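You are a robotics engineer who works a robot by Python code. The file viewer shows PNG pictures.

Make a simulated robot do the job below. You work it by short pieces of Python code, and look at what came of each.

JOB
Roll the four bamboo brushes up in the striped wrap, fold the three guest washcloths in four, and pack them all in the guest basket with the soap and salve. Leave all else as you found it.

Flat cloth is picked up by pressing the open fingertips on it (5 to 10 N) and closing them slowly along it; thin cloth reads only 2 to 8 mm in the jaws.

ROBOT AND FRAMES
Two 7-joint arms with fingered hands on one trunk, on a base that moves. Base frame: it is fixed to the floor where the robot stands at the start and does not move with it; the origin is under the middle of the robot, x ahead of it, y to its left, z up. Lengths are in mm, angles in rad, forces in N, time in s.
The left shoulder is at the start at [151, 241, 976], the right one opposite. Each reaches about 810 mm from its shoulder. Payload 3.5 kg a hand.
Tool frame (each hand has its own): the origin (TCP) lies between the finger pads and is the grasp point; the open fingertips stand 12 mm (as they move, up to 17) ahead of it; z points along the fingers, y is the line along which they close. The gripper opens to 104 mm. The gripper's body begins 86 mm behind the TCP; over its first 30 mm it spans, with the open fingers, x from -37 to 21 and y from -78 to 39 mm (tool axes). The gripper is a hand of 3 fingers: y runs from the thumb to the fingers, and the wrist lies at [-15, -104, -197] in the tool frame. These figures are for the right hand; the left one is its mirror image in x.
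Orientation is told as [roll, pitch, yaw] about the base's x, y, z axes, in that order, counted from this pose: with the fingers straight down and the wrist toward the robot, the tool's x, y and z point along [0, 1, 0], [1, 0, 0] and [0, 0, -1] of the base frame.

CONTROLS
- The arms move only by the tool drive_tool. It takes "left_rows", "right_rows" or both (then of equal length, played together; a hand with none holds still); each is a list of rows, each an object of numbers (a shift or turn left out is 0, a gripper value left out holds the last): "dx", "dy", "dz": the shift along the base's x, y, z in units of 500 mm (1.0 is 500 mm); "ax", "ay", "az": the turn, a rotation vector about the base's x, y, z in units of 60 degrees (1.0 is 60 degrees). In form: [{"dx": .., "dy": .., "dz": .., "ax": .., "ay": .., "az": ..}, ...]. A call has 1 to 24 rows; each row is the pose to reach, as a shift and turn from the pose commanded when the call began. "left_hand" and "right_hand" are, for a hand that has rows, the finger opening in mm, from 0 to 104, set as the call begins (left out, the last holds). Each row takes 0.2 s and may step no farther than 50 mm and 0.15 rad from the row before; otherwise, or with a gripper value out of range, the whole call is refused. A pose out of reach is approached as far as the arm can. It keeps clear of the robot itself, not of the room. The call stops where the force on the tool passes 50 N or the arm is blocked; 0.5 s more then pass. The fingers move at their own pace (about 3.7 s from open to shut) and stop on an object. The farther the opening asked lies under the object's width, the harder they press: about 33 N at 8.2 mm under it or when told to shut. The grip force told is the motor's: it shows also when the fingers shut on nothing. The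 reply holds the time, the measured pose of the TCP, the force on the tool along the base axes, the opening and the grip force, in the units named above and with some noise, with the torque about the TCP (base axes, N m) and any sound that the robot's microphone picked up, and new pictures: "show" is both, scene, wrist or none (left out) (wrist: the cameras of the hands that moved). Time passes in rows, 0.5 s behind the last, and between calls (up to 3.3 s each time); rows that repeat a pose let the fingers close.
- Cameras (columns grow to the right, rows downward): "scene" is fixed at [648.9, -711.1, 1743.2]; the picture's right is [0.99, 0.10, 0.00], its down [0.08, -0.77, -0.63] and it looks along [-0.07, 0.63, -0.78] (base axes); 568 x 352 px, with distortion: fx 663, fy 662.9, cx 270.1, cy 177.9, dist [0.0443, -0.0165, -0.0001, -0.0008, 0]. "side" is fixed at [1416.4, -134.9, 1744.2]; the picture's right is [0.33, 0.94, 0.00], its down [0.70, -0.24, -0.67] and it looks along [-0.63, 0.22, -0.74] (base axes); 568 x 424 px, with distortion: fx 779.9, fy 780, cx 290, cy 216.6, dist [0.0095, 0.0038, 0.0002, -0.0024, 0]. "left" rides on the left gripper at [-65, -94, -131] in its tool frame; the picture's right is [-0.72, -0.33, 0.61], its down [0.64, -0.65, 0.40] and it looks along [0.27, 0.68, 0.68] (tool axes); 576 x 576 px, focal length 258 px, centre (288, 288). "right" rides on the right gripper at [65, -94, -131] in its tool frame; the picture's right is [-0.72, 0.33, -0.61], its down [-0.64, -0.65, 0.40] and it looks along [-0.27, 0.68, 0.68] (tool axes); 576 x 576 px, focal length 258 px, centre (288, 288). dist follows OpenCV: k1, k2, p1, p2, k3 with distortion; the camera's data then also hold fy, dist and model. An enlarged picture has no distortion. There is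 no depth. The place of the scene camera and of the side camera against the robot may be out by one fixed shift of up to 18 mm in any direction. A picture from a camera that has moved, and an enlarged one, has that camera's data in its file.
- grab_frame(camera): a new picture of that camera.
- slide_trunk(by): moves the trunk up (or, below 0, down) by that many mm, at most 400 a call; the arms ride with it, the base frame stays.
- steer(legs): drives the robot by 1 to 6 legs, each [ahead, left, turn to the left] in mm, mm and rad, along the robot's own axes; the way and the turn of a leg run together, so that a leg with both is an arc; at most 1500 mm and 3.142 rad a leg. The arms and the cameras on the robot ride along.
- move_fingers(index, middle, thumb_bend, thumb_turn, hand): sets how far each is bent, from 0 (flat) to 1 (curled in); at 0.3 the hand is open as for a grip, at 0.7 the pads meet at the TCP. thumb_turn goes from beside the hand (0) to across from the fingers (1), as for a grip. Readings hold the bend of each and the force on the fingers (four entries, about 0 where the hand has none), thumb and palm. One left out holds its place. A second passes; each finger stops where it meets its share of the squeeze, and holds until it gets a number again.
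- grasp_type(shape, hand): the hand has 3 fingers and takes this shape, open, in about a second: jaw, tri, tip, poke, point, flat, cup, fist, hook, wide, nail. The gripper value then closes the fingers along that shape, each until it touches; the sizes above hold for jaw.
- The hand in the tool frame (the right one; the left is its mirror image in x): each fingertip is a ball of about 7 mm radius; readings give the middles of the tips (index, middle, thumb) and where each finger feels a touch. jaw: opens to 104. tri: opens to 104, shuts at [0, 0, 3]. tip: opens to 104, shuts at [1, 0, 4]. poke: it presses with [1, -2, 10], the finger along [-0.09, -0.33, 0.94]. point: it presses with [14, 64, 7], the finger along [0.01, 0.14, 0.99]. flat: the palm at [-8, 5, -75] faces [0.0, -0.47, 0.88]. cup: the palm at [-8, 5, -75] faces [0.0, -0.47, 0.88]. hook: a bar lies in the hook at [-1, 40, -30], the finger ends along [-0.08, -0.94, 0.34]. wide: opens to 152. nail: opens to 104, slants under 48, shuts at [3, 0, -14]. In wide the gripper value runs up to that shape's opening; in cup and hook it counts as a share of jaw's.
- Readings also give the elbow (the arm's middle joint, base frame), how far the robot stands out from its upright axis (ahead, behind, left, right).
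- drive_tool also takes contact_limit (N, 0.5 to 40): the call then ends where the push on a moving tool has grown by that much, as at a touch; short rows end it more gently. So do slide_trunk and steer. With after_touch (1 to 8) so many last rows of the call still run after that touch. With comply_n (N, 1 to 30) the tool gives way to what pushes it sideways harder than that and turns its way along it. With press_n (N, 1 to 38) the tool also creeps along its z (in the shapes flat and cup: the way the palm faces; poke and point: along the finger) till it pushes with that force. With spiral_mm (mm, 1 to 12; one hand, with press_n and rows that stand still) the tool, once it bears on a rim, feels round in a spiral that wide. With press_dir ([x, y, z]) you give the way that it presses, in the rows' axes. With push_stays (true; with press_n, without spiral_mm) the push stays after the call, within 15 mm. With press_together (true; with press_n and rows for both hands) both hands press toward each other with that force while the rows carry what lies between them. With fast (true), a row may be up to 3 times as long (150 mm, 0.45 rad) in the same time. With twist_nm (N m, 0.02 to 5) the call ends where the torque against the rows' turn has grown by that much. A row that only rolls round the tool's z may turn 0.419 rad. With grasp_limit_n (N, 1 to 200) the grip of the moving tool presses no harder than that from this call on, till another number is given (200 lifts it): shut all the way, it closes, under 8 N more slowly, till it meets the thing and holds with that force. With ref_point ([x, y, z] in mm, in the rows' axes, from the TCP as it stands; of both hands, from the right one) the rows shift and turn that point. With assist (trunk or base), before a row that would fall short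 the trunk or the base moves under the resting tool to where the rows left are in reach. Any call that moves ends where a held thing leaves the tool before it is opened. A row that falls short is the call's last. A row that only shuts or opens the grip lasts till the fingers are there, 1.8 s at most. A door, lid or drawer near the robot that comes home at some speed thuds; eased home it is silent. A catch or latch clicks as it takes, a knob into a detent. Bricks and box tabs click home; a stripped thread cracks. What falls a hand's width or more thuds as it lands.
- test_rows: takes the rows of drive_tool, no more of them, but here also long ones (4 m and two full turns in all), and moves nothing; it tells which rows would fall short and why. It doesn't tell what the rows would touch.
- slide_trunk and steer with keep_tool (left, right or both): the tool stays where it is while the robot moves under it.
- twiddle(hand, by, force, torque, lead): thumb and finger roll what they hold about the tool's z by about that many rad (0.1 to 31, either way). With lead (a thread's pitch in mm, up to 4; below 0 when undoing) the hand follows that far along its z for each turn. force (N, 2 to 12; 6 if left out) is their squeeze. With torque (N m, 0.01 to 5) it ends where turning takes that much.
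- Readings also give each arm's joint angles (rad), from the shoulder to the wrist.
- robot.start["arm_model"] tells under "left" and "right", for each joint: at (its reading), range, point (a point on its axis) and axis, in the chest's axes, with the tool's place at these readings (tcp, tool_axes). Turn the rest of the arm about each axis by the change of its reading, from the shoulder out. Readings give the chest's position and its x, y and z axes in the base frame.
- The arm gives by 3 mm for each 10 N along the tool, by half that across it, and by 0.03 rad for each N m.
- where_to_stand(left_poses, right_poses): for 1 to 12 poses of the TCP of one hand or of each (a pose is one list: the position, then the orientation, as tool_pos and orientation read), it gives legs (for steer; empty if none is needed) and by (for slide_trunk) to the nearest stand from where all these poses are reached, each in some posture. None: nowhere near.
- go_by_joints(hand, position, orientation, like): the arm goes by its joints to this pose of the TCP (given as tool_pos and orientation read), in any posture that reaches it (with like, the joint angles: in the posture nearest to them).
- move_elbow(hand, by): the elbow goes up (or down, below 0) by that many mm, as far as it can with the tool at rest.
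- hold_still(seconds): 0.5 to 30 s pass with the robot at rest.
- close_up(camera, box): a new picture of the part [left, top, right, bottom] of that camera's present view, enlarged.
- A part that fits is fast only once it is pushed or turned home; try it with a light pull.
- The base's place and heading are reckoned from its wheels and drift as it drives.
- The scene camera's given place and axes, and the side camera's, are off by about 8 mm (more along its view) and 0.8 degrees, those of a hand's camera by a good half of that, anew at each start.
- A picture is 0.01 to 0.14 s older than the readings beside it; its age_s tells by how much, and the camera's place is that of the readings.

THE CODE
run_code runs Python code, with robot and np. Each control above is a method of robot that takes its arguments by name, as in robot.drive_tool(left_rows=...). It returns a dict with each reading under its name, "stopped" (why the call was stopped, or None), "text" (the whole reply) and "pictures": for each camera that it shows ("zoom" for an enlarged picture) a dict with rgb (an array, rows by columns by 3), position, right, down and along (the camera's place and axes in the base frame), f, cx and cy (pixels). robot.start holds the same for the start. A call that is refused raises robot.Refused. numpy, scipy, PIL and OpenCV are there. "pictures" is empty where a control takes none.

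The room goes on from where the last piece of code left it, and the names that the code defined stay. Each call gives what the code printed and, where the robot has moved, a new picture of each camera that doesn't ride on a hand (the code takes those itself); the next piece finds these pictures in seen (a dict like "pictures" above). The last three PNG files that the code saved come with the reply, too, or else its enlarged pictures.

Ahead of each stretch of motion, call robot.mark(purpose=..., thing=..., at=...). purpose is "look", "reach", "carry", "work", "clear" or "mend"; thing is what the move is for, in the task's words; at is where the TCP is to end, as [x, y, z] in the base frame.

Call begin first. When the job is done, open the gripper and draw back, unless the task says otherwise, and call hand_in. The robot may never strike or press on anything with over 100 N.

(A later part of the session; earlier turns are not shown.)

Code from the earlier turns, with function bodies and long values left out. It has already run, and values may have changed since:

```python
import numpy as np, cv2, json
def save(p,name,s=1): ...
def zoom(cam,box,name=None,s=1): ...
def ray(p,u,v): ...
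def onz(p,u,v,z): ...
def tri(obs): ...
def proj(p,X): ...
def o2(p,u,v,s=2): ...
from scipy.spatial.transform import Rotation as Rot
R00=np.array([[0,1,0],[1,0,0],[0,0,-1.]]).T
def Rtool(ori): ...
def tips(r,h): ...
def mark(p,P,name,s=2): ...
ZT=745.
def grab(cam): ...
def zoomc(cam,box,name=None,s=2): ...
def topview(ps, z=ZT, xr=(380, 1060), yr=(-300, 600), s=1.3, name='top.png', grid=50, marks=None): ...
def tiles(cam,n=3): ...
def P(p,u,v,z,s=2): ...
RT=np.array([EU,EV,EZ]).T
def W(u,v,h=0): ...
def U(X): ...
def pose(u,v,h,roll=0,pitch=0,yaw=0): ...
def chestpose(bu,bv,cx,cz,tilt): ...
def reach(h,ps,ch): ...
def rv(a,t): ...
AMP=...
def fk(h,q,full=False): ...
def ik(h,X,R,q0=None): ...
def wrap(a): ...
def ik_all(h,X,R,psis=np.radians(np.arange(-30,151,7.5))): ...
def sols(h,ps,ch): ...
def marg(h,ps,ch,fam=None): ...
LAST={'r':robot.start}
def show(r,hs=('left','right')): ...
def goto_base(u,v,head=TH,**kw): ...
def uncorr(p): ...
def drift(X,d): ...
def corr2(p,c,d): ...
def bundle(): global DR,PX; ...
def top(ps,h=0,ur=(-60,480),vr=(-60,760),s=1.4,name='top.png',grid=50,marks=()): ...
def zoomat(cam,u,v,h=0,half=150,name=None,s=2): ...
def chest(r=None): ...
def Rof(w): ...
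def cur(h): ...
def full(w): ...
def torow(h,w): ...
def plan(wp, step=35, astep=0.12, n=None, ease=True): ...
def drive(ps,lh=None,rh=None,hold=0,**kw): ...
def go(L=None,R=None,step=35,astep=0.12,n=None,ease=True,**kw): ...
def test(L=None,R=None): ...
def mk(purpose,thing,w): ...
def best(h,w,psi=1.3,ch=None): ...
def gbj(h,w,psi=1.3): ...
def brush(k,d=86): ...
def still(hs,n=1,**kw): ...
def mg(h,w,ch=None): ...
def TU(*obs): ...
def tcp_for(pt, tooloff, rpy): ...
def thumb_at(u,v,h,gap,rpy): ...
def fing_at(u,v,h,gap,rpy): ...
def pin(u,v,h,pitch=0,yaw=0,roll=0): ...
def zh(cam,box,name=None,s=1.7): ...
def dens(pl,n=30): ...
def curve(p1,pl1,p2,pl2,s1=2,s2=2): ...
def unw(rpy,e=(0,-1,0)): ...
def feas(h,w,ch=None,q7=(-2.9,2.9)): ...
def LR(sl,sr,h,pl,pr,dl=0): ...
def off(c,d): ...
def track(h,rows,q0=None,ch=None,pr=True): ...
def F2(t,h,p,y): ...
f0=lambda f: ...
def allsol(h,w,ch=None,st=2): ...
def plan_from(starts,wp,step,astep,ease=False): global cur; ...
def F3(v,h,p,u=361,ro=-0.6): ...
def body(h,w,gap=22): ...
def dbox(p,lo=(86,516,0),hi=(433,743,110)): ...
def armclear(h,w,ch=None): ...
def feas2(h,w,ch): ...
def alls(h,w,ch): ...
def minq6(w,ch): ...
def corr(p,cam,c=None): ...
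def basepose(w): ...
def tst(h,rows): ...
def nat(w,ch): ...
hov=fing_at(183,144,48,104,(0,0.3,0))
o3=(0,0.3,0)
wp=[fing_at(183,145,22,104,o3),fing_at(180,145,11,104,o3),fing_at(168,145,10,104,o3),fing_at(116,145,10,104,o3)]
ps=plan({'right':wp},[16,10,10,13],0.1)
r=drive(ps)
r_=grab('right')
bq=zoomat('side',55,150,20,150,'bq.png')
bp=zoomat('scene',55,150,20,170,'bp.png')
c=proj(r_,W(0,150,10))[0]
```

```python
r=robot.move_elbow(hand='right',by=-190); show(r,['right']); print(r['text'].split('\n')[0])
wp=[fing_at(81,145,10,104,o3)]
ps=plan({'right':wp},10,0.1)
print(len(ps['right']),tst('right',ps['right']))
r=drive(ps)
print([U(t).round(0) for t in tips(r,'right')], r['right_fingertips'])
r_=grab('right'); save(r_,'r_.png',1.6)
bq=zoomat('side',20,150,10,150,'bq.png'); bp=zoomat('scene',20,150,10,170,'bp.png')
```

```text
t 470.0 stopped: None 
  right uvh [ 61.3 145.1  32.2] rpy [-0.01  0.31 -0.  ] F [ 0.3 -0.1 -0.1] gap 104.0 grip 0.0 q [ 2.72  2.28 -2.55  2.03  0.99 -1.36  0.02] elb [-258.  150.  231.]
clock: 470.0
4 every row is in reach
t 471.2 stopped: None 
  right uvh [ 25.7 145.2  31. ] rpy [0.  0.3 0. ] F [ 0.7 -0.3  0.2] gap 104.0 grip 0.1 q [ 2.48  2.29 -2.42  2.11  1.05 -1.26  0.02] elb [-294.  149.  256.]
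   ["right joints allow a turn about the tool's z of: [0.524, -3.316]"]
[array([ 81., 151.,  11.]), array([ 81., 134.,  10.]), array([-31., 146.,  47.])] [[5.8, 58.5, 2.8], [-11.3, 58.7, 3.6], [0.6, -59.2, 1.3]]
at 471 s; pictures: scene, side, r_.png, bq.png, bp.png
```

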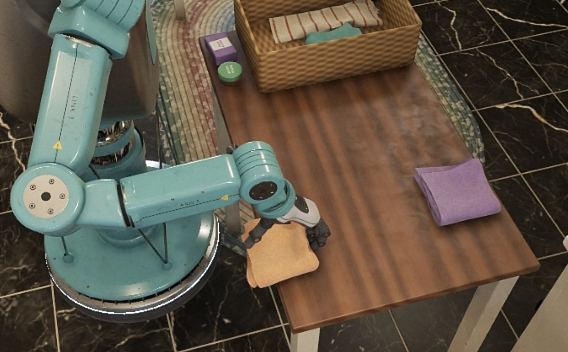

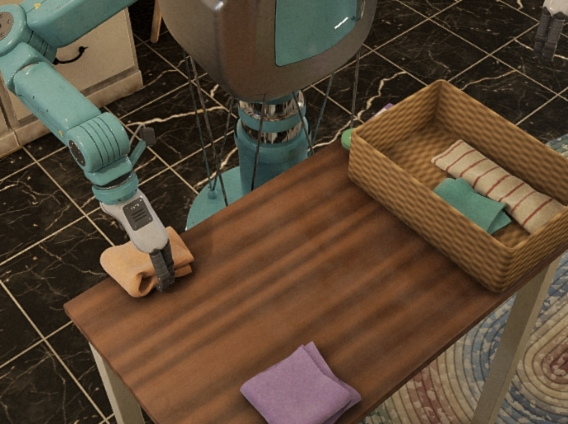

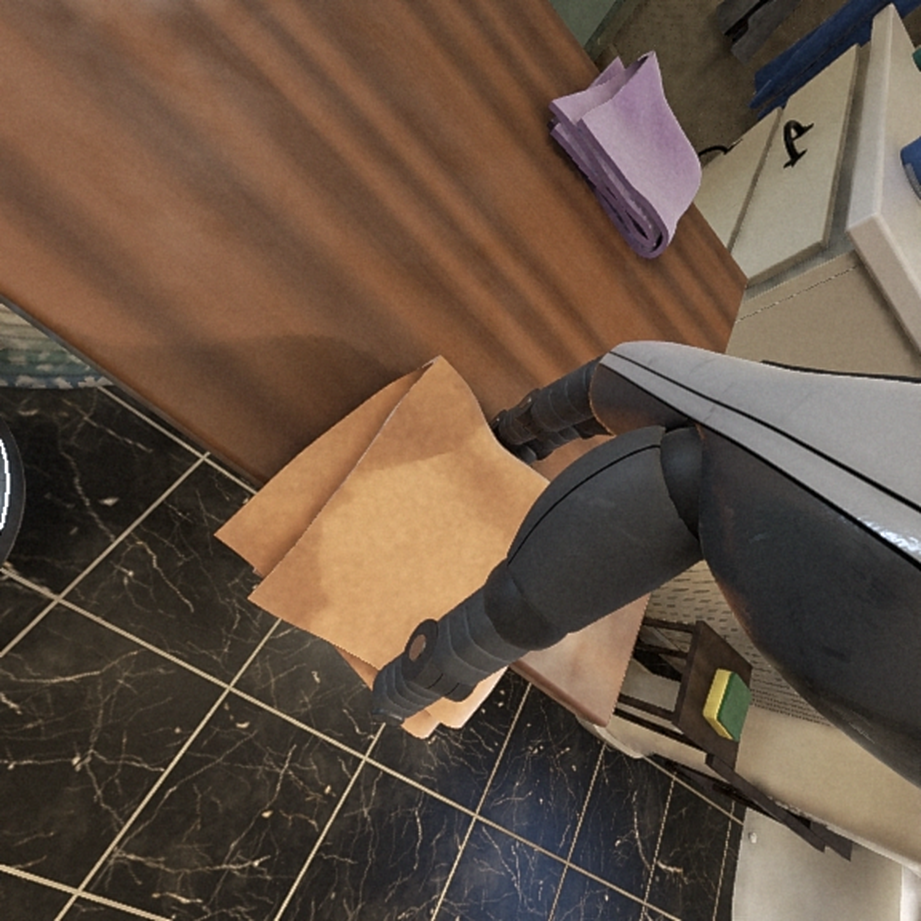

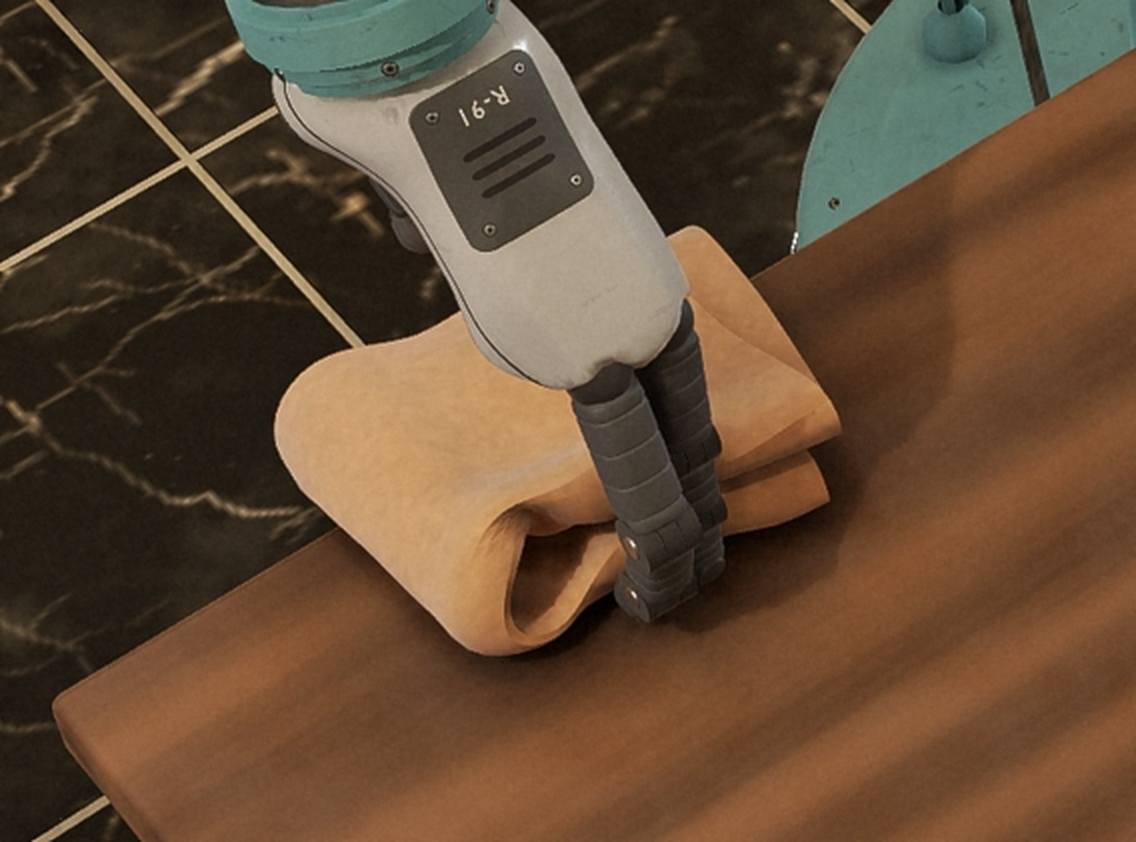

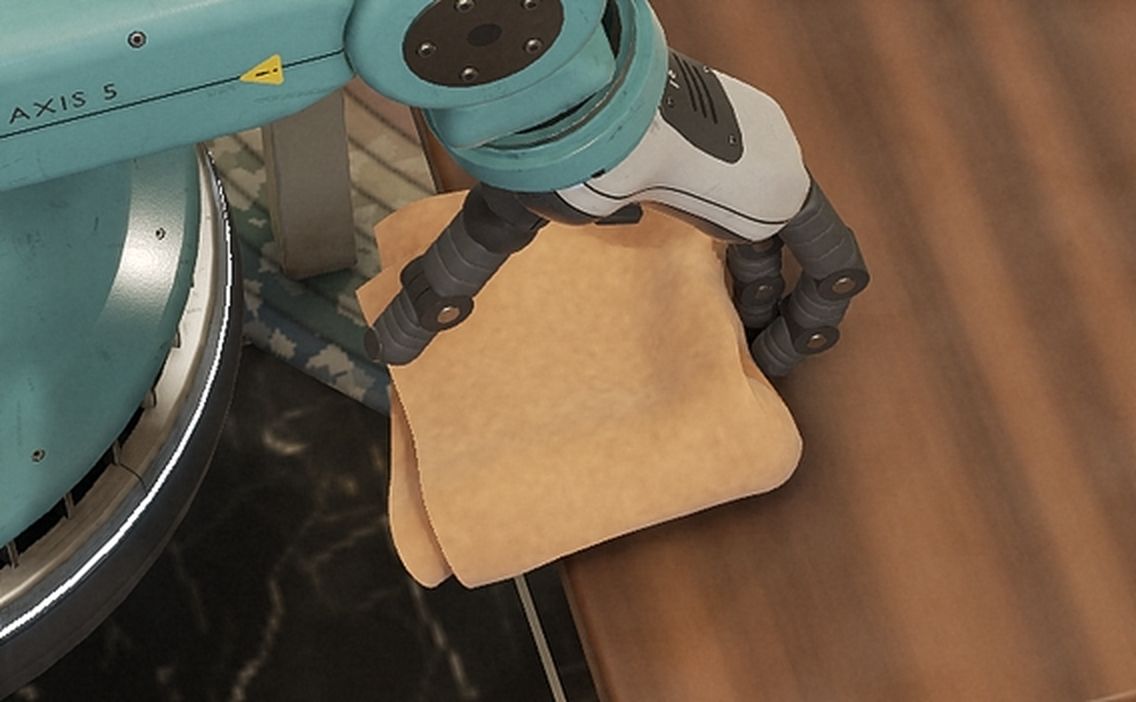

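```python
print(AMP['right'][5])
def alls2(h,w,ch):
    return [(round(np.degrees(s[0])),round(float(s[2]),2),s[1].round(2).tolist(),U(s[3]).round().tolist()) for s in sols(h,basepose(full(w)),ch)]
ch=chest()
sc=thumb_at(-62,146,-38,70,(0,-0.95,0)); print(np.round(sc,2))
for s in alls2('right',sc,ch):
    if s[2][1]>1.57: print(s)
wp=[fing_at(88,145,30,104,o3),fing_at(70,145,66,100,(0,0.1,0)),fing_at(10,145,70,90,(0,-0.3,0)),thumb_at(-85,146,-15,75,(0,-0.7,0)),sc]
print(np.round(wp,2))
ps=plan({'right':wp},30,0.12); print(len(ps['right']),tst('right',ps['right'])); o=track('right',ps['right'])
```

```text
[[-1.15 -0.4  -2.57  0.03 -2.86 -2.01 -3.  ]
 [ 2.97  2.57  2.57  2.51  2.86  2.01  3.  ]]
[-39.18 146.    -1.45   0.    -0.95   0.  ]
[[ 32.53 145.    51.35   0.     0.3    0.  ]
 [ 13.39 145.    75.7    0.     0.1    0.  ]
 [-41.15 145.    58.37   0.    -0.3    0.  ]
 [-51.94 146.    16.38   0.    -0.7    0.  ]
 [-39.18 146.    -1.45   0.    -0.95   0.  ]]
13 every row is in reach
(68, np.float64(0.2), np.float64(0.07), array([ 2.43,  2.22, -2.36,  2.13,  1.1 , -1.25,  0.07]))
(68, np.float64(0.3), np.float64(0.1), array([ 2.36,  2.26, -2.27,  2.18,  1.13, -1.22,  0.05]))
(68, np.float64(0.18), np.float64(0.13), array([ 2.26,  2.39, -2.17,  2.25,  1.16, -1.09, -0.04]))
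(68, np.float64(0.04), np.float64(0.14), array([ 2.21,  2.53, -2.14,  2.28,  1.21, -0.97, -0.18]))
(82, np.float64(0.01), np.float64(0.36), array([ 1.96,  2.56, -2.15,  2.27,  1.34, -0.61, -0.3 ]))
(98, np.float64(0.01), np.float64(0.41), array([ 1.77,  2.56, -2.22,  2.23,  1.73, -0.27, -0.71]))
(135, np.float64(0.26), np.float64(0.74), array([ 1.29,  2.25, -2.3 ,  2.17,  1.25,  0.47, -0.12]))
(142, np.float64(0.1), np.float64(0.24), array([ 1.34,  2.18, -2.47,  2.07,  1.22,  0.71, -0.14]))
(112, np.float64(0.0), np.float64(0.79), array([ 1.83,  2.54, -2.56,  1.96,  0.43,  0.52,  0.41]))
(98, np.float64(0.05), np.float64(3.16), array([-1.1 ,  0.41,  0.6 ,  1.84,  0.01,  0.63,  0.7 ]))
(90, np.float64(0.18), np.float64(0.14), array([-0.97,  0.34,  0.6 ,  1.73, -0.09,  0.77,  0.74]))
(82, np.float64(0.29), np.float64(0.12), array([-0.86,  0.28,  0.62,  1.63, -0.17,  0.89,  0.77]))
(82, np.float64(0.35), np.float64(0.09), array([-0.81,  0.3 ,  0.57,  1.54, -0.08,  0.98,  0.68]))
at 471 s; pictures: scene, side
```

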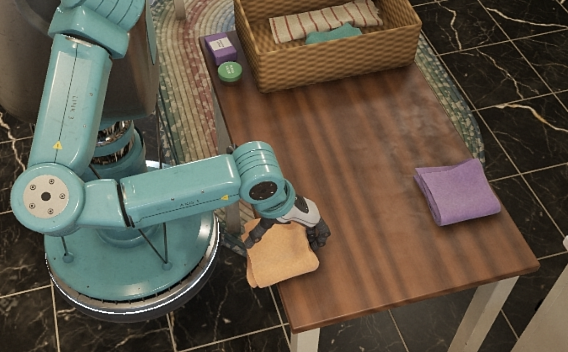

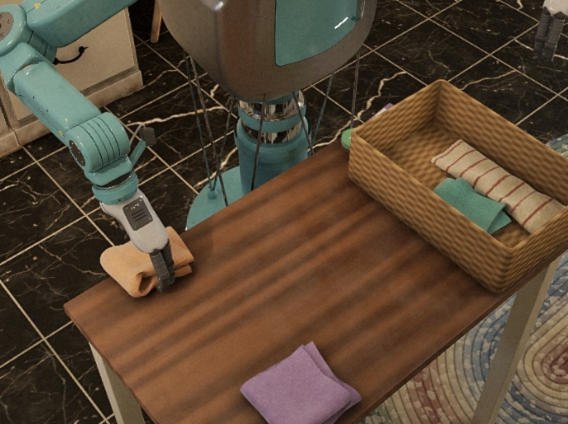

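```python
print(robot.test_rows(right_rows=[torow('right',full(w)) for w in ps['right']])['text'])
ch=chest()
for s in sols('right',basepose(full(sc)),ch): pass
pc,Rc=ch
X=Rc.T@(np.array(basepose(full(sc))[:3])-pc); R_=Rc.T@Rtool(basepose(full(sc))[3:])
for a,q,m,e in ik_all('right',X,R_,psis=np.radians(np.arange(135,260,7.5))):
    print(round(np.degrees(a)),round(m,2),q.round(2),U(Rc@e+pc).round())
```

```text
every row is in reach
right fingertips at the last pose, as now bent (base frame): [[562.0, -93.0, 789.0], [569.0, -109.0, 789.0], [499.0, -124.0, 694.0]]
135 0.15 [-1.    0.88 -0.02  1.54  0.89  1.24  0.01] [-339.  156.  296.]
142 0.16 [-0.99  0.97 -0.12  1.54  0.99  1.32 -0.05] [-321.  142.  301.]
150 0.19 [-0.96  1.06 -0.25  1.54  1.09  1.4  -0.09] [-301.  130.  305.]
158 0.25 [-0.9   1.14 -0.4   1.54  1.19  1.49 -0.13] [-280.  120.  307.]
165 0.03 [-0.79  1.22 -0.6   1.54 -1.86 -1.58  2.98] [-257.  112.  308.]
165 0.36 [-0.79  1.22 -0.6   1.54  1.28  1.58 -0.17] [-257.  112.  308.]
165 0.02 [ 2.35  1.92  2.55  1.54 -1.86 -1.58  2.98] [-257.  112.  308.]
165 0.02 [ 2.35  1.92  2.55  1.54  1.28  1.58 -0.17] [-257.  112.  308.]
172 0.05 [-0.6   1.28 -0.87  1.54 -1.77 -1.67  2.95] [-234.  107.  306.]
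172 0.34 [-0.6   1.28 -0.87  1.54  1.37  1.67 -0.19] [-234.  107.  306.]
172 0.05 [ 2.54  1.86  2.27  1.54 -1.77 -1.67  2.95] [-234.  107.  306.]
172 0.29 [ 2.54  1.86  2.27  1.54  1.37  1.67 -0.19] [-234.  107.  306.]
180 0.06 [-0.31  1.33 -1.25  1.54 -1.68 -1.76  2.94] [-211.  104.  303.]
180 0.25 [-0.31  1.33 -1.25  1.54  1.46  1.76 -0.2 ] [-211.  104.  303.]
180 0.06 [ 2.83  1.82  1.89  1.54 -1.68 -1.76  2.94] [-211.  104.  303.]
180 0.14 [ 2.83  1.82  1.89  1.54  1.46  1.76 -0.2 ] [-211.  104.  303.]
188 0.07 [ 0.06  1.33 -1.7   1.54 -1.59 -1.86  2.93] [-188.  104.  297.]
188 0.15 [ 0.06  1.33 -1.7   1.54  1.55  1.86 -0.21] [-188.  104.  297.]
195 0.06 [ 0.39  1.3  -2.12  1.54 -1.5  -1.95  2.93] [-166.  106.  291.]
195 0.06 [ 0.39  1.3  -2.12  1.54  1.64  1.95 -0.21] [-166.  106.  291.]
at 471 s; pictures: scene, side
```

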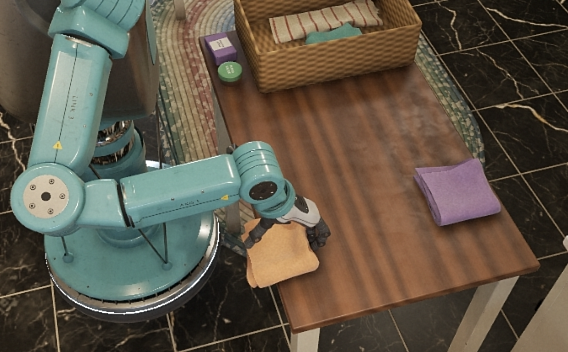

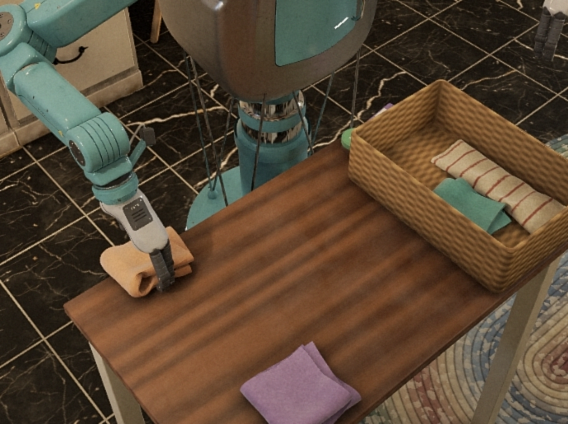

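```python
def fkw(h,q,ch):
    pc,Rc=ch; X,Rt,pl,ax=fk(h,np.array(q),True); Rr=RT.T@(Rc@Rt)@R00.T
    return np.r_[U(Rc@X+pc).round(0),Rot.from_matrix(Rr).as_euler('xyz').round(2)],U(Rc@pl[3]+pc).round(0)
A=fing_at(85,145,80,104,(0,0.15,0)); B=thumb_at(-110,146,30,75,(0,-0.6,0)); print(np.round(A,2),np.round(B,2))
qa=[s for s in alls2('right',A,ch) if s[2][1]>1.57 and s[2][5]<0]; print(qa)
qb=[s for s in alls2('right',B,ch) if s[2][1]<1.57 and s[2][5]<0 and s[0]<90]; print(qb)
a=np.array([s for s in qa if s[0]==68][0][2]); b=np.array(min(qb,key=lambda s:abs(s[0]-45))[2])
for t in np.linspace(0,1,11): print(round(t,1),*fkw('right',a+(b-a)*t,ch))
```

```text
[ 26.96 145.    92.82   0.     0.15   0.  ] [-73.97 146.    57.92   0.    -0.6    0.  ]
[(45, 0.06, [2.65, 2.5, -2.2, 2.25, 1.08, -1.49, -0.13], [-302.0, 191.0, 206.0]), (53, 0.13, [2.53, 2.44, -2.19, 2.25, 1.13, -1.38, -0.08], [-313.0, 176.0, 232.0]), (60, 0.19, [2.41, 2.37, -2.17, 2.25, 1.16, -1.27, -0.02], [-321.0, 162.0, 261.0]), (68, 0.26, [2.27, 2.31, -2.13, 2.25, 1.19, -1.16, 0.03], [-326.0, 150.0, 290.0]), (75, 0.27, [2.12, 2.25, -2.08, 2.25, 1.22, -1.05, 0.08], [-326.0, 139.0, 321.0]), (82, 0.27, [1.95, 2.2, -2.02, 2.25, 1.24, -0.93, 0.12], [-322.0, 130.0, 352.0]), (90, 0.27, [1.77, 2.15, -1.93, 2.25, 1.26, -0.82, 0.17], [-315.0, 123.0, 383.0]), (98, 0.27, [1.57, 2.12, -1.82, 2.25, 1.27, -0.7, 0.23], [-304.0, 117.0, 413.0]), (105, 0.27, [1.35, 2.1, -1.7, 2.25, 1.27, -0.58, 0.29], [-290.0, 114.0, 442.0]), (112, 0.27, [1.12, 2.09, -1.57, 2.25, 1.25, -0.47, 0.36], [-272.0, 114.0, 469.0]), (120, 0.27, [0.89, 2.1, -1.43, 2.25, 1.2, -0.35, 0.47], [-252.0, 115.0, 494.0]), (128, 0.27, [0.67, 2.12, -1.31, 2.25, 1.09, -0.24, 0.63], [-228.0, 118.0, 516.0]), (135, 0.27, [0.47, 2.16, -1.21, 2.25, 0.76, -0.14, 1.02], [-203.0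, 124.0, 536.0]), (142, 0.27, [0.29, 2.2, -1.12, 2.25, -0.16, -0.1, 2.0], [-176.0, 131.0, 552.0]), (150, 0.21, [0.12, 2.25, -1.05, 2.25, -0.9, -0.17, 2.79], [-148.0, 141.0, 564.0])]
[(-7, 0.09, [0.13, -0.1, 1.87, 2.0, 1.43, -1.92, -1.3], [-199.0, 392.0, 93.0]), (0, 0.2, [0.03, -0.12, 1.78, 2.0, 1.5, -1.81, -1.29], [-227.0, 399.0, 96.0]), (7, 0.26, [-0.08, -0.14, 1.69, 2.0, 1.56, -1.69, -1.28], [-256.0, 404.0, 103.0]), (15, 0.25, [-0.19, -0.15, 1.6, 2.0, 1.63, -1.58, -1.29], [-284.0, 406.0, 113.0]), (22, 0.25, [-0.29, -0.15, 1.51, 2.0, 1.69, -1.47, -1.3], [-311.0, 405.0, 125.0]), (30, 0.27, [-0.4, -0.14, 1.42, 2.0, 1.76, -1.35, -1.31], [-337.0, 402.0, 140.0]), (38, 0.29, [-0.51, -0.12, 1.33, 2.0, 1.83, -1.24, -1.34], [-361.0, 396.0, 156.0]), (45, 0.32, [-0.61, -0.09, 1.24, 2.0, 1.91, -1.13, -1.38], [-382.0, 387.0, 175.0]), (53, 0.35, [-0.71, -0.05, 1.16, 2.0, 1.99, -1.03, -1.42], [-401.0, 376.0, 195.0]), (60, 0.35, [-0.8, 0.0, 1.08, 2.0, 2.09, -0.93, -1.49], [-417.0, 363.0, 217.0]), (68, 0.26, [-0.89, 0.05, 1.0, 2.0, 2.21, -0.83, -1.57], [-430.0, 348.0, 239.0]), (75, 0.17, [-0.98, 0.11, 0.93, 2.0, 2.35, -0.74, -1.67], [-439.0, 331.0, 262.0]), (82, 0.09, [-1.07, 0.18, 0.87, 2.0, 2.52, -0.67, -1.81], [-445.0, 313.0, 285.0])]
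0.0 [ 28.   145.    94.    -0.     0.15  -0.  ] [-326.  150.  290.]
0.1 [ 62.   108.   160.    -0.26   0.2    0.21] [-287.  111.  361.]
0.2 [126.   139.   204.    -0.4    0.25   0.51] [-221.   91.  401.]
0.3 [184.   220.   217.    -0.41   0.24   0.85] [-148.   88.  399.]
0.4 [214.   319.   217.    -0.37   0.11   1.15] [-91. 101. 360.]
0.5 [222.   399.   221.    -0.34  -0.13   1.34] [-64. 126. 294.]
0.6 [221.   433.   228.    -0.32  -0.43   1.38] [-76. 162. 220.]
0.7 [218.   408.   217.    -0.26  -0.71   1.22] [-128.  208.  157.]
0.8 [188.   332.   170.    -0.08  -0.86   0.83] [-208.  261.  123.]
0.9 [ 96.   233.   100.     0.08  -0.81   0.34] [-301.  322.  128.]
1.0 [-76.   146.    57.     0.    -0.6   -0.01] [-383.  389.  176.]
at 471 s; pictures: none, as the robot has not moved
```

```python
G=88; os_=(0,-0.95,0)
sc=thumb_at(-64,148,-38,G,os_)
wp=[fing_at(91,145,32,G+8,o3),fing_at(72,146,68,G,(0,0.1,0)),fing_at(22,147,66,G,(0,-0.3,0)),thumb_at(-84,148,-8,G,(0,-0.68,0)),sc]
ps=plan({'right':wp},28,0.11); print(len(ps['right']),tst('right',ps['right']))
for w in ps['right']:
    R_=Rof(w); P0=W(*w[:3]); print(U(P0+R_@np.array([0,G/2+7,4])).round(0),U(P0+R_@np.array([0,-G/2-8,2])).round(0))
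```

```text
14 every row is in reach
[ 86. 145.  29.] [-12. 145.  61.]
[ 85. 145.  45.] [-14. 145.  74.]
[ 77. 146.  63.] [-25. 146.  81.]
[ 66. 146.  70.] [-37. 146.  77.]
[ 52. 146.  71.] [-51. 146.  67.]
[ 37. 147.  69.] [-65. 147.  54.]
[ 24. 147.  66.] [-76. 147.  40.]
[ 15. 147.  64.] [-81. 147.  27.]
[  7. 148.  62.] [-85. 148.  14.]
[  0. 148.  58.] [-86. 148.   2.]
[ -4. 148.  55.] [-84. 148. -10.]
[ -5. 148.  52.] [-79. 148. -20.]
[ -5. 148.  48.] [-72. 148. -30.]
[ -3. 148.  45.] [-65. 148. -38.]
at 471 s; pictures: scene, side
```

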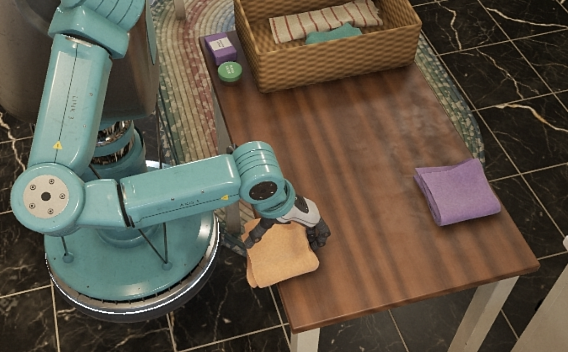

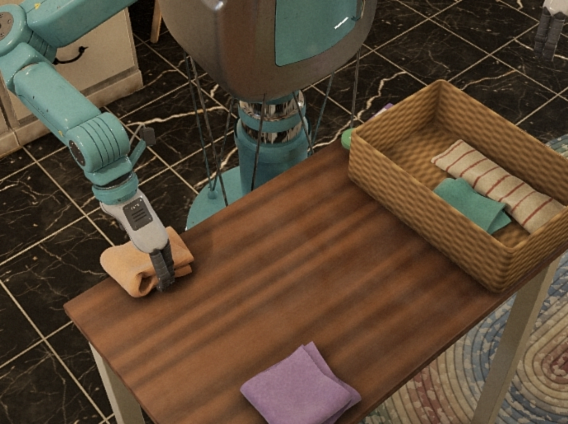

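```python
wp=[fing_at(97,145,30,G+8,o3),fing_at(84,146,66,G,(0,0.14,0)),fing_at(24,147,68,G,(0,-0.3,0)),thumb_at(-84,148,-8,G,(0,-0.68,0)),sc]
ps=plan({'right':wp},28,0.11); print(len(ps['right']),tst('right',ps['right']))
mk('reach','orange guest washcloth',(-10,148,10))
r=drive(ps,rh=G)
print([U(t).round(0) for t in tips(r,'right')], r['right_fingertips'], r['trunk travel left (down, up)'])
r_=grab('right'); save(r_,'r_.png',1.6)
c=proj(r_,W(-20,148,0))[0]; zr=zh('right',[c[0]-115,c[1]-115,c[0]+115,c[1]+115],'zr.png')
bp=zoomat('scene',0,150,10,170,'bp.png')
```

```text
14 every row is in reach
t 476.0 stopped: None 
  right uvh [-36.6 148.2   5.8] rpy [ 0.01 -0.95 -0.01] F [ 0.1 -0.9  1.2] gap 87.7 grip 0.1 q [ 0.59  1.29 -2.37  1.58  1.69  2.01 -0.21] elb [-150.  106.  292.]
   ["right joints allow a turn about the tool's z of: [4.887, -5.76]"]
[array([ -3., 154.,  45.]), array([ -4., 137.,  45.]), array([-64., 149., -38.])] [[6.0, 51.5, 4.3], [-11.0, 51.0, 3.3], [0.2, -51.8, 3.3]] [-237.0, 517.0]
at 476 s; pictures: scene, side, r_.png, zr.png, bp.png
```

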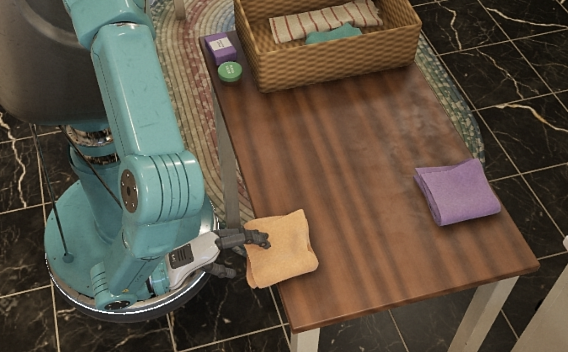

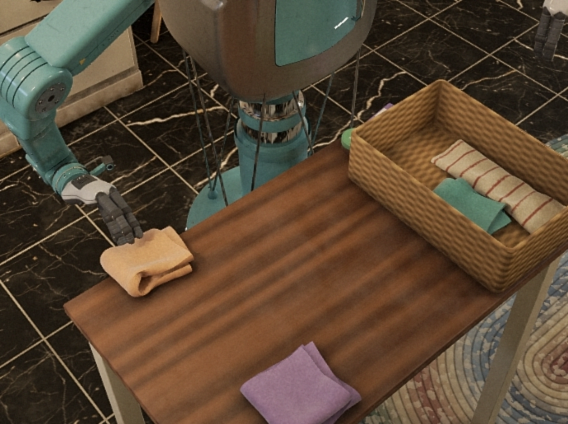

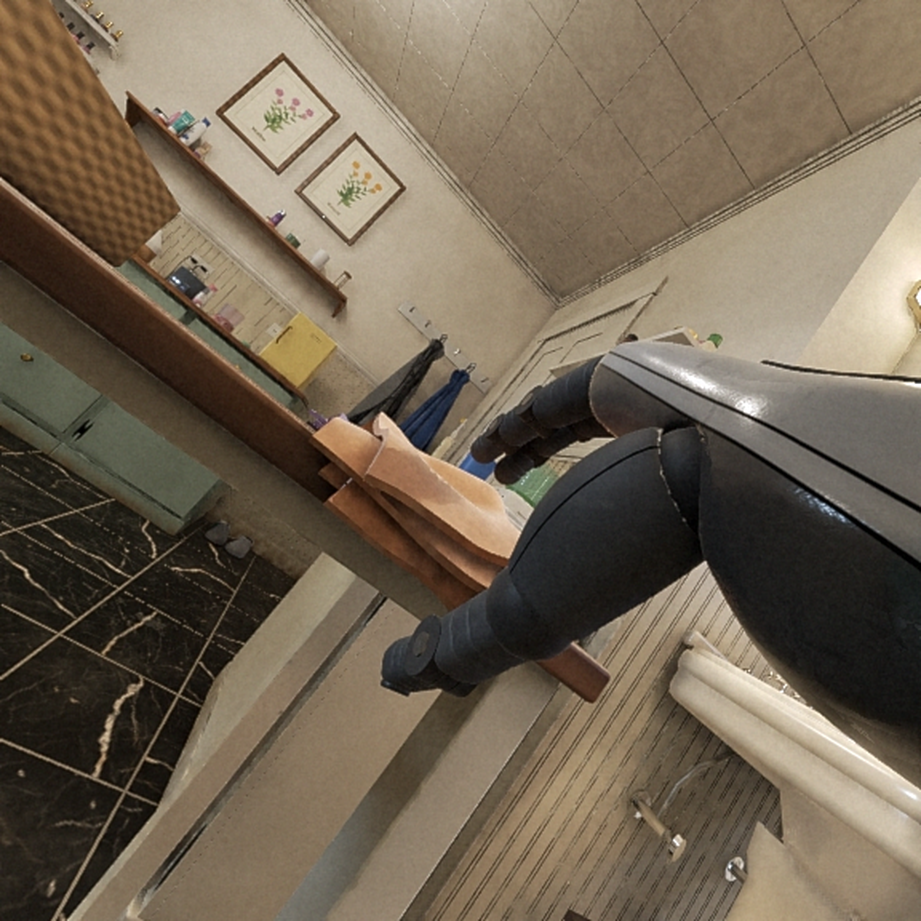

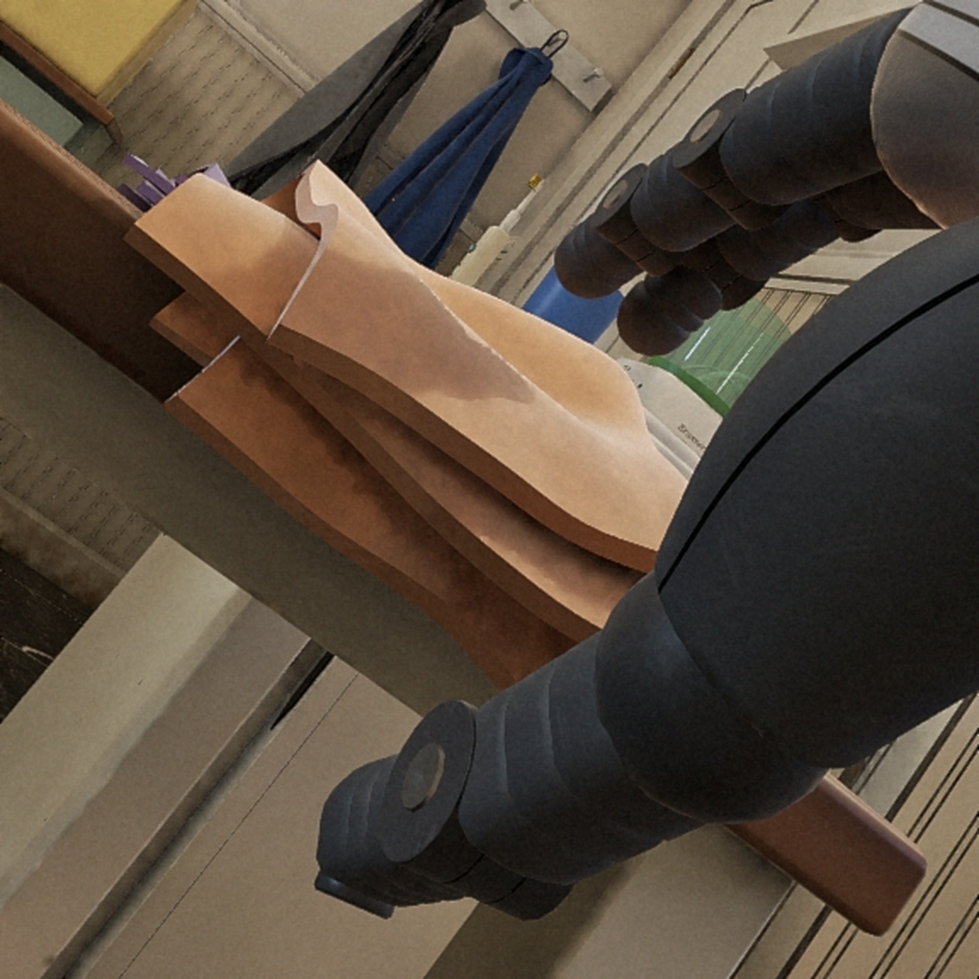

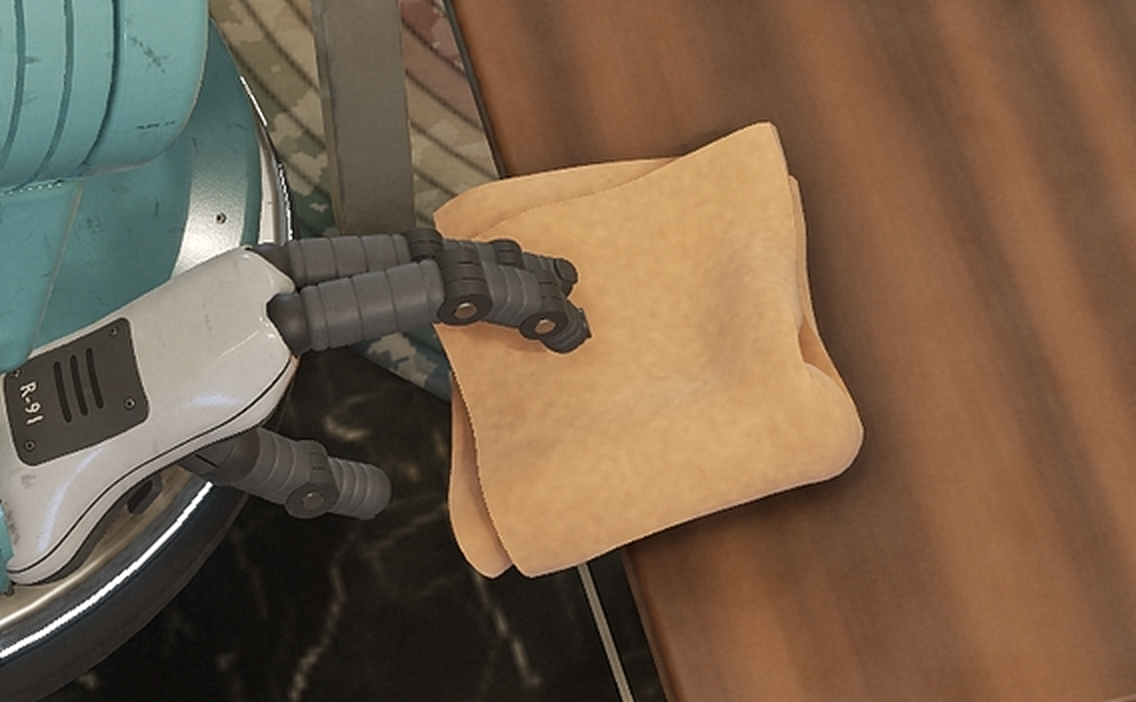

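```python
def onu(p,px,py,s,u):
    a=U(P(p,px,py,ZT+200,s)) if False else None
    o,d=ray(*o2(p,px,py,s)) if False else (None,None)
    X1=U(P(p,px,py,p['position'][2]-10,s)); C=U(p['position']); d=X1-C
    return (C+d*(u-C[0])/d[0]).round(1)
print(U(zr['position']))
for nm,px in [('b4 corner',(166,402)),('b4',(300,522)),('b4',(430,615)),('b4',(495,690)),('b3 corner',(150,322)),('b3',(440,535)),('b3',(580,640)),('top corner',(268,338)),('top',(450,455)),('top',(600,555))]:
    print(nm,[onu(zr,*px,1.7,u).tolist() for u in (-15,-25,-35)])
```

```text
[-193.66  214.12    0.27]
b4 corner [[-15.0, 197.6, -20.4], [-25.0, 198.5, -19.2], [-35.0, 199.4, -18.1]]
b4 [[-15.0, 168.8, -22.9], [-25.0, 171.3, -21.6], [-35.0, 173.8, -20.3]]
b4 [[-15.0, 140.9, -22.5], [-25.0, 145.0, -21.2], [-35.0, 149.1, -20.0]]
b4 [[-15.0, 122.8, -26.1], [-25.0, 127.9, -24.7], [-35.0, 133.0, -23.2]]
b3 corner [[-15.0, 207.3, -12.2], [-25.0, 207.7, -11.5], [-35.0, 208.1, -10.8]]
b3 [[-15.0, 148.3, -11.0], [-25.0, 152.0, -10.4], [-35.0, 155.7, -9.8]]
b3 [[-15.0, 115.3, -10.6], [-25.0, 120.9, -10.0], [-35.0, 126.4, -9.4]]
top corner [[-15.0, 191.9, -3.0], [-25.0, 193.1, -2.8], [-35.0, 194.4, -2.7]]
top [[-15.0, 155.7, 0.5], [-25.0, 159.0, 0.5], [-35.0, 162.3, 0.4]]
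top [[-15.0, 122.2, 3.2], [-25.0, 127.3, 3.0], [-35.0, 132.5, 2.9]]
at 476 s; pictures: none, as the robot has not moved
```

```python
T=[(-48,-38),(-30,-37),(-15,-34),(-15,-27),(-18,-19),(-19,-11),(-17,-4),(-14,0)]
rows=[full(thumb_at(u,145,h,max(45,88-5.6*(i+1)),os_)) for i,(u,h) in enumerate(T)]
print(tst('right',rows))
mk('reach','orange guest washcloth',(-10,145,10))
r=drive({'right':rows},rh=45,contact_limit=8)
print([U(t).round(0) for t in tips(r,'right')], r['right_finger forces'])
r_=grab('right')
c=proj(r_,W(-20,148,5))[0]; zr=zh('right',[c[0]-100,c[1]-100,c[0]+100,c[1]+100],'zr.png')
bp=zoomat('scene',0,150,10,170,'bp.png')
```

```text
every row is in reach
t 479.3 stopped: None 
  right uvh [  1.8 144.5  26.6] rpy [-0.   -0.95  0.01] F [-0.2 -0.2  0.3] gap 31.0 grip 1.1 q [ 0.5   1.44 -2.08  1.68  1.59  1.79 -0.23] elb [-165.   94.  329.]
   ["right joints allow a turn about the tool's z of: [2.094, -5.585]"]
[array([ 18., 151.,  41.]), array([ 18., 134.,  43.]), array([ -9., 144.,   6.])] [0.0, 0.0, 0.0, 0.1, 0.1, 0.0]
at 479 s; pictures: scene, side, zr.png, bp.png
```

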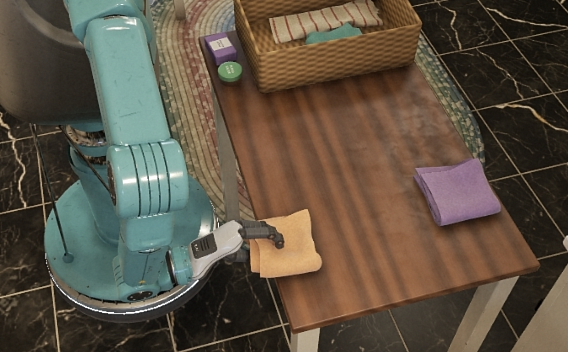

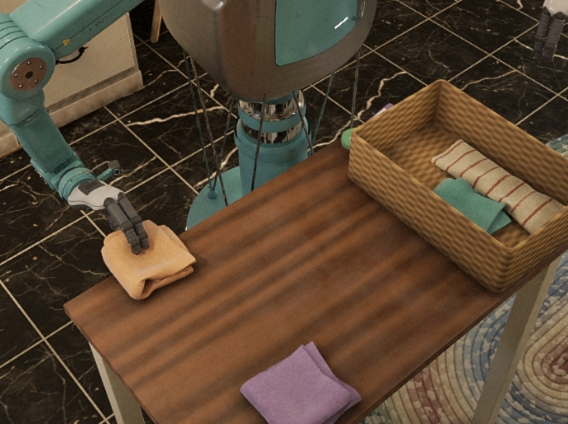

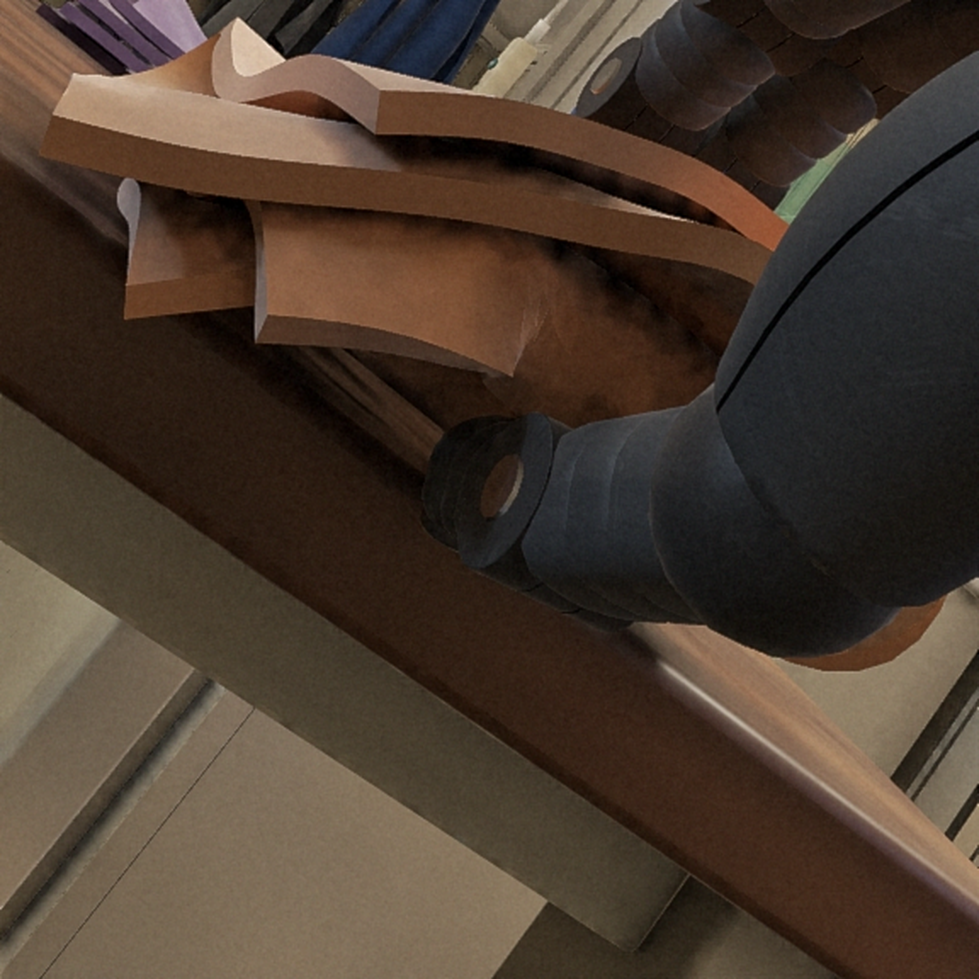

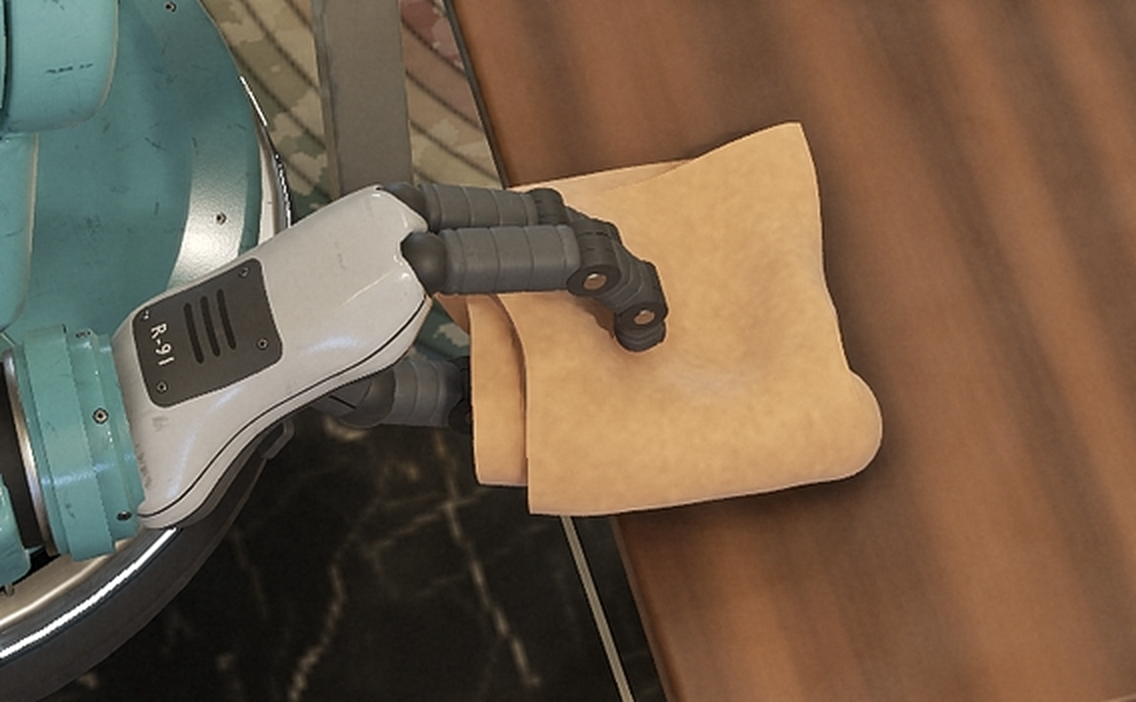

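```python
r_=grab('right'); save(r_,'r_.png',1.6)
c=proj(r_,W(-10,150,12))[0]; zr2=zh('right',[c[0]-50,c[1]-50,c[0]+50,c[1]+50],None)
a=np.asarray(zr2['rgb']).astype(float); save(np.clip(255*(a/255)**0.55,0,255),'zr2.png',1.7)
bq=zoomat('side',20,150,10,130,'bq.png')
print('top corner',TU((zr,378,92,1.7),(bq,0,0,2)) if False else '')
print('outer loop',U(P(bp,530,513,ZT+22,2)).round(0),'inner loop',U(P(bp,478,483,ZT+22,2)).round(0),'top hem',U(P(bp,525,380,ZT+38,2)).round(0),'inner hem',U(P(bp,470,350,ZT+33,2)).round(0))
r=robot.hold_still(seconds=0.5) if False else LAST['r']
print(r['text'][-900:])
```

```text
top corner 
outer loop [-27.  94.  22.] inner loop [-39. 108.  22.] top hem [-19. 128.  38.] inner hem [-31. 145.  33.]
[1.517, 1.054, -1.182, 1.915, 1.716, -1.271, -0.374]
left_elbow: [203.0, 807.0, 1110.0]
right_tool_pos: [569.4, -98.4, 771.6]
right_orientation: [-0.005, -0.949, 0.38]
right_wrist_force: [-0.1, -0.3, 0.3]
right_ft_torque: [-0.03, 0.1, -0.05]
right_finger_gap: 31.0
right_finger_force: 1.1
right_shape: jaw
right_bend: [0.58, 0.59, 0.57, 1.0]
right_finger forces: [0.0, 0.0, 0.0, 0.1, 0.1, 0.0]
right_fingertips: [[6.4, 21.5, 4.4], [-10.7, 22.4, 3.6], [-0.3, -23.5, 3.3]]
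right_joint angles: [0.503, 1.438, -2.082, 1.681, 1.588, 1.794, -0.234]
right_elbow: [432.0, -206.0, 1074.0]
right joints allow a turn about the tool's z of: [2.094, -5.585]
trunk travel left (down, up): [-237.0, 517.0]
robot x, y, heading: [143.1, 259.4, 0.381]
stands out: [520.0, 240.0, 560.0, 590.0]
chest position: [208.8, 282.4, 1143.5]
chest axes: [[0.913, 0.3647, -0.183], [-0.371, 0.9287, 0.0], [0.1699, 0.0679, 0.9831]]
at 479 s; pictures: r_.png, zr2.png, bq.png
```

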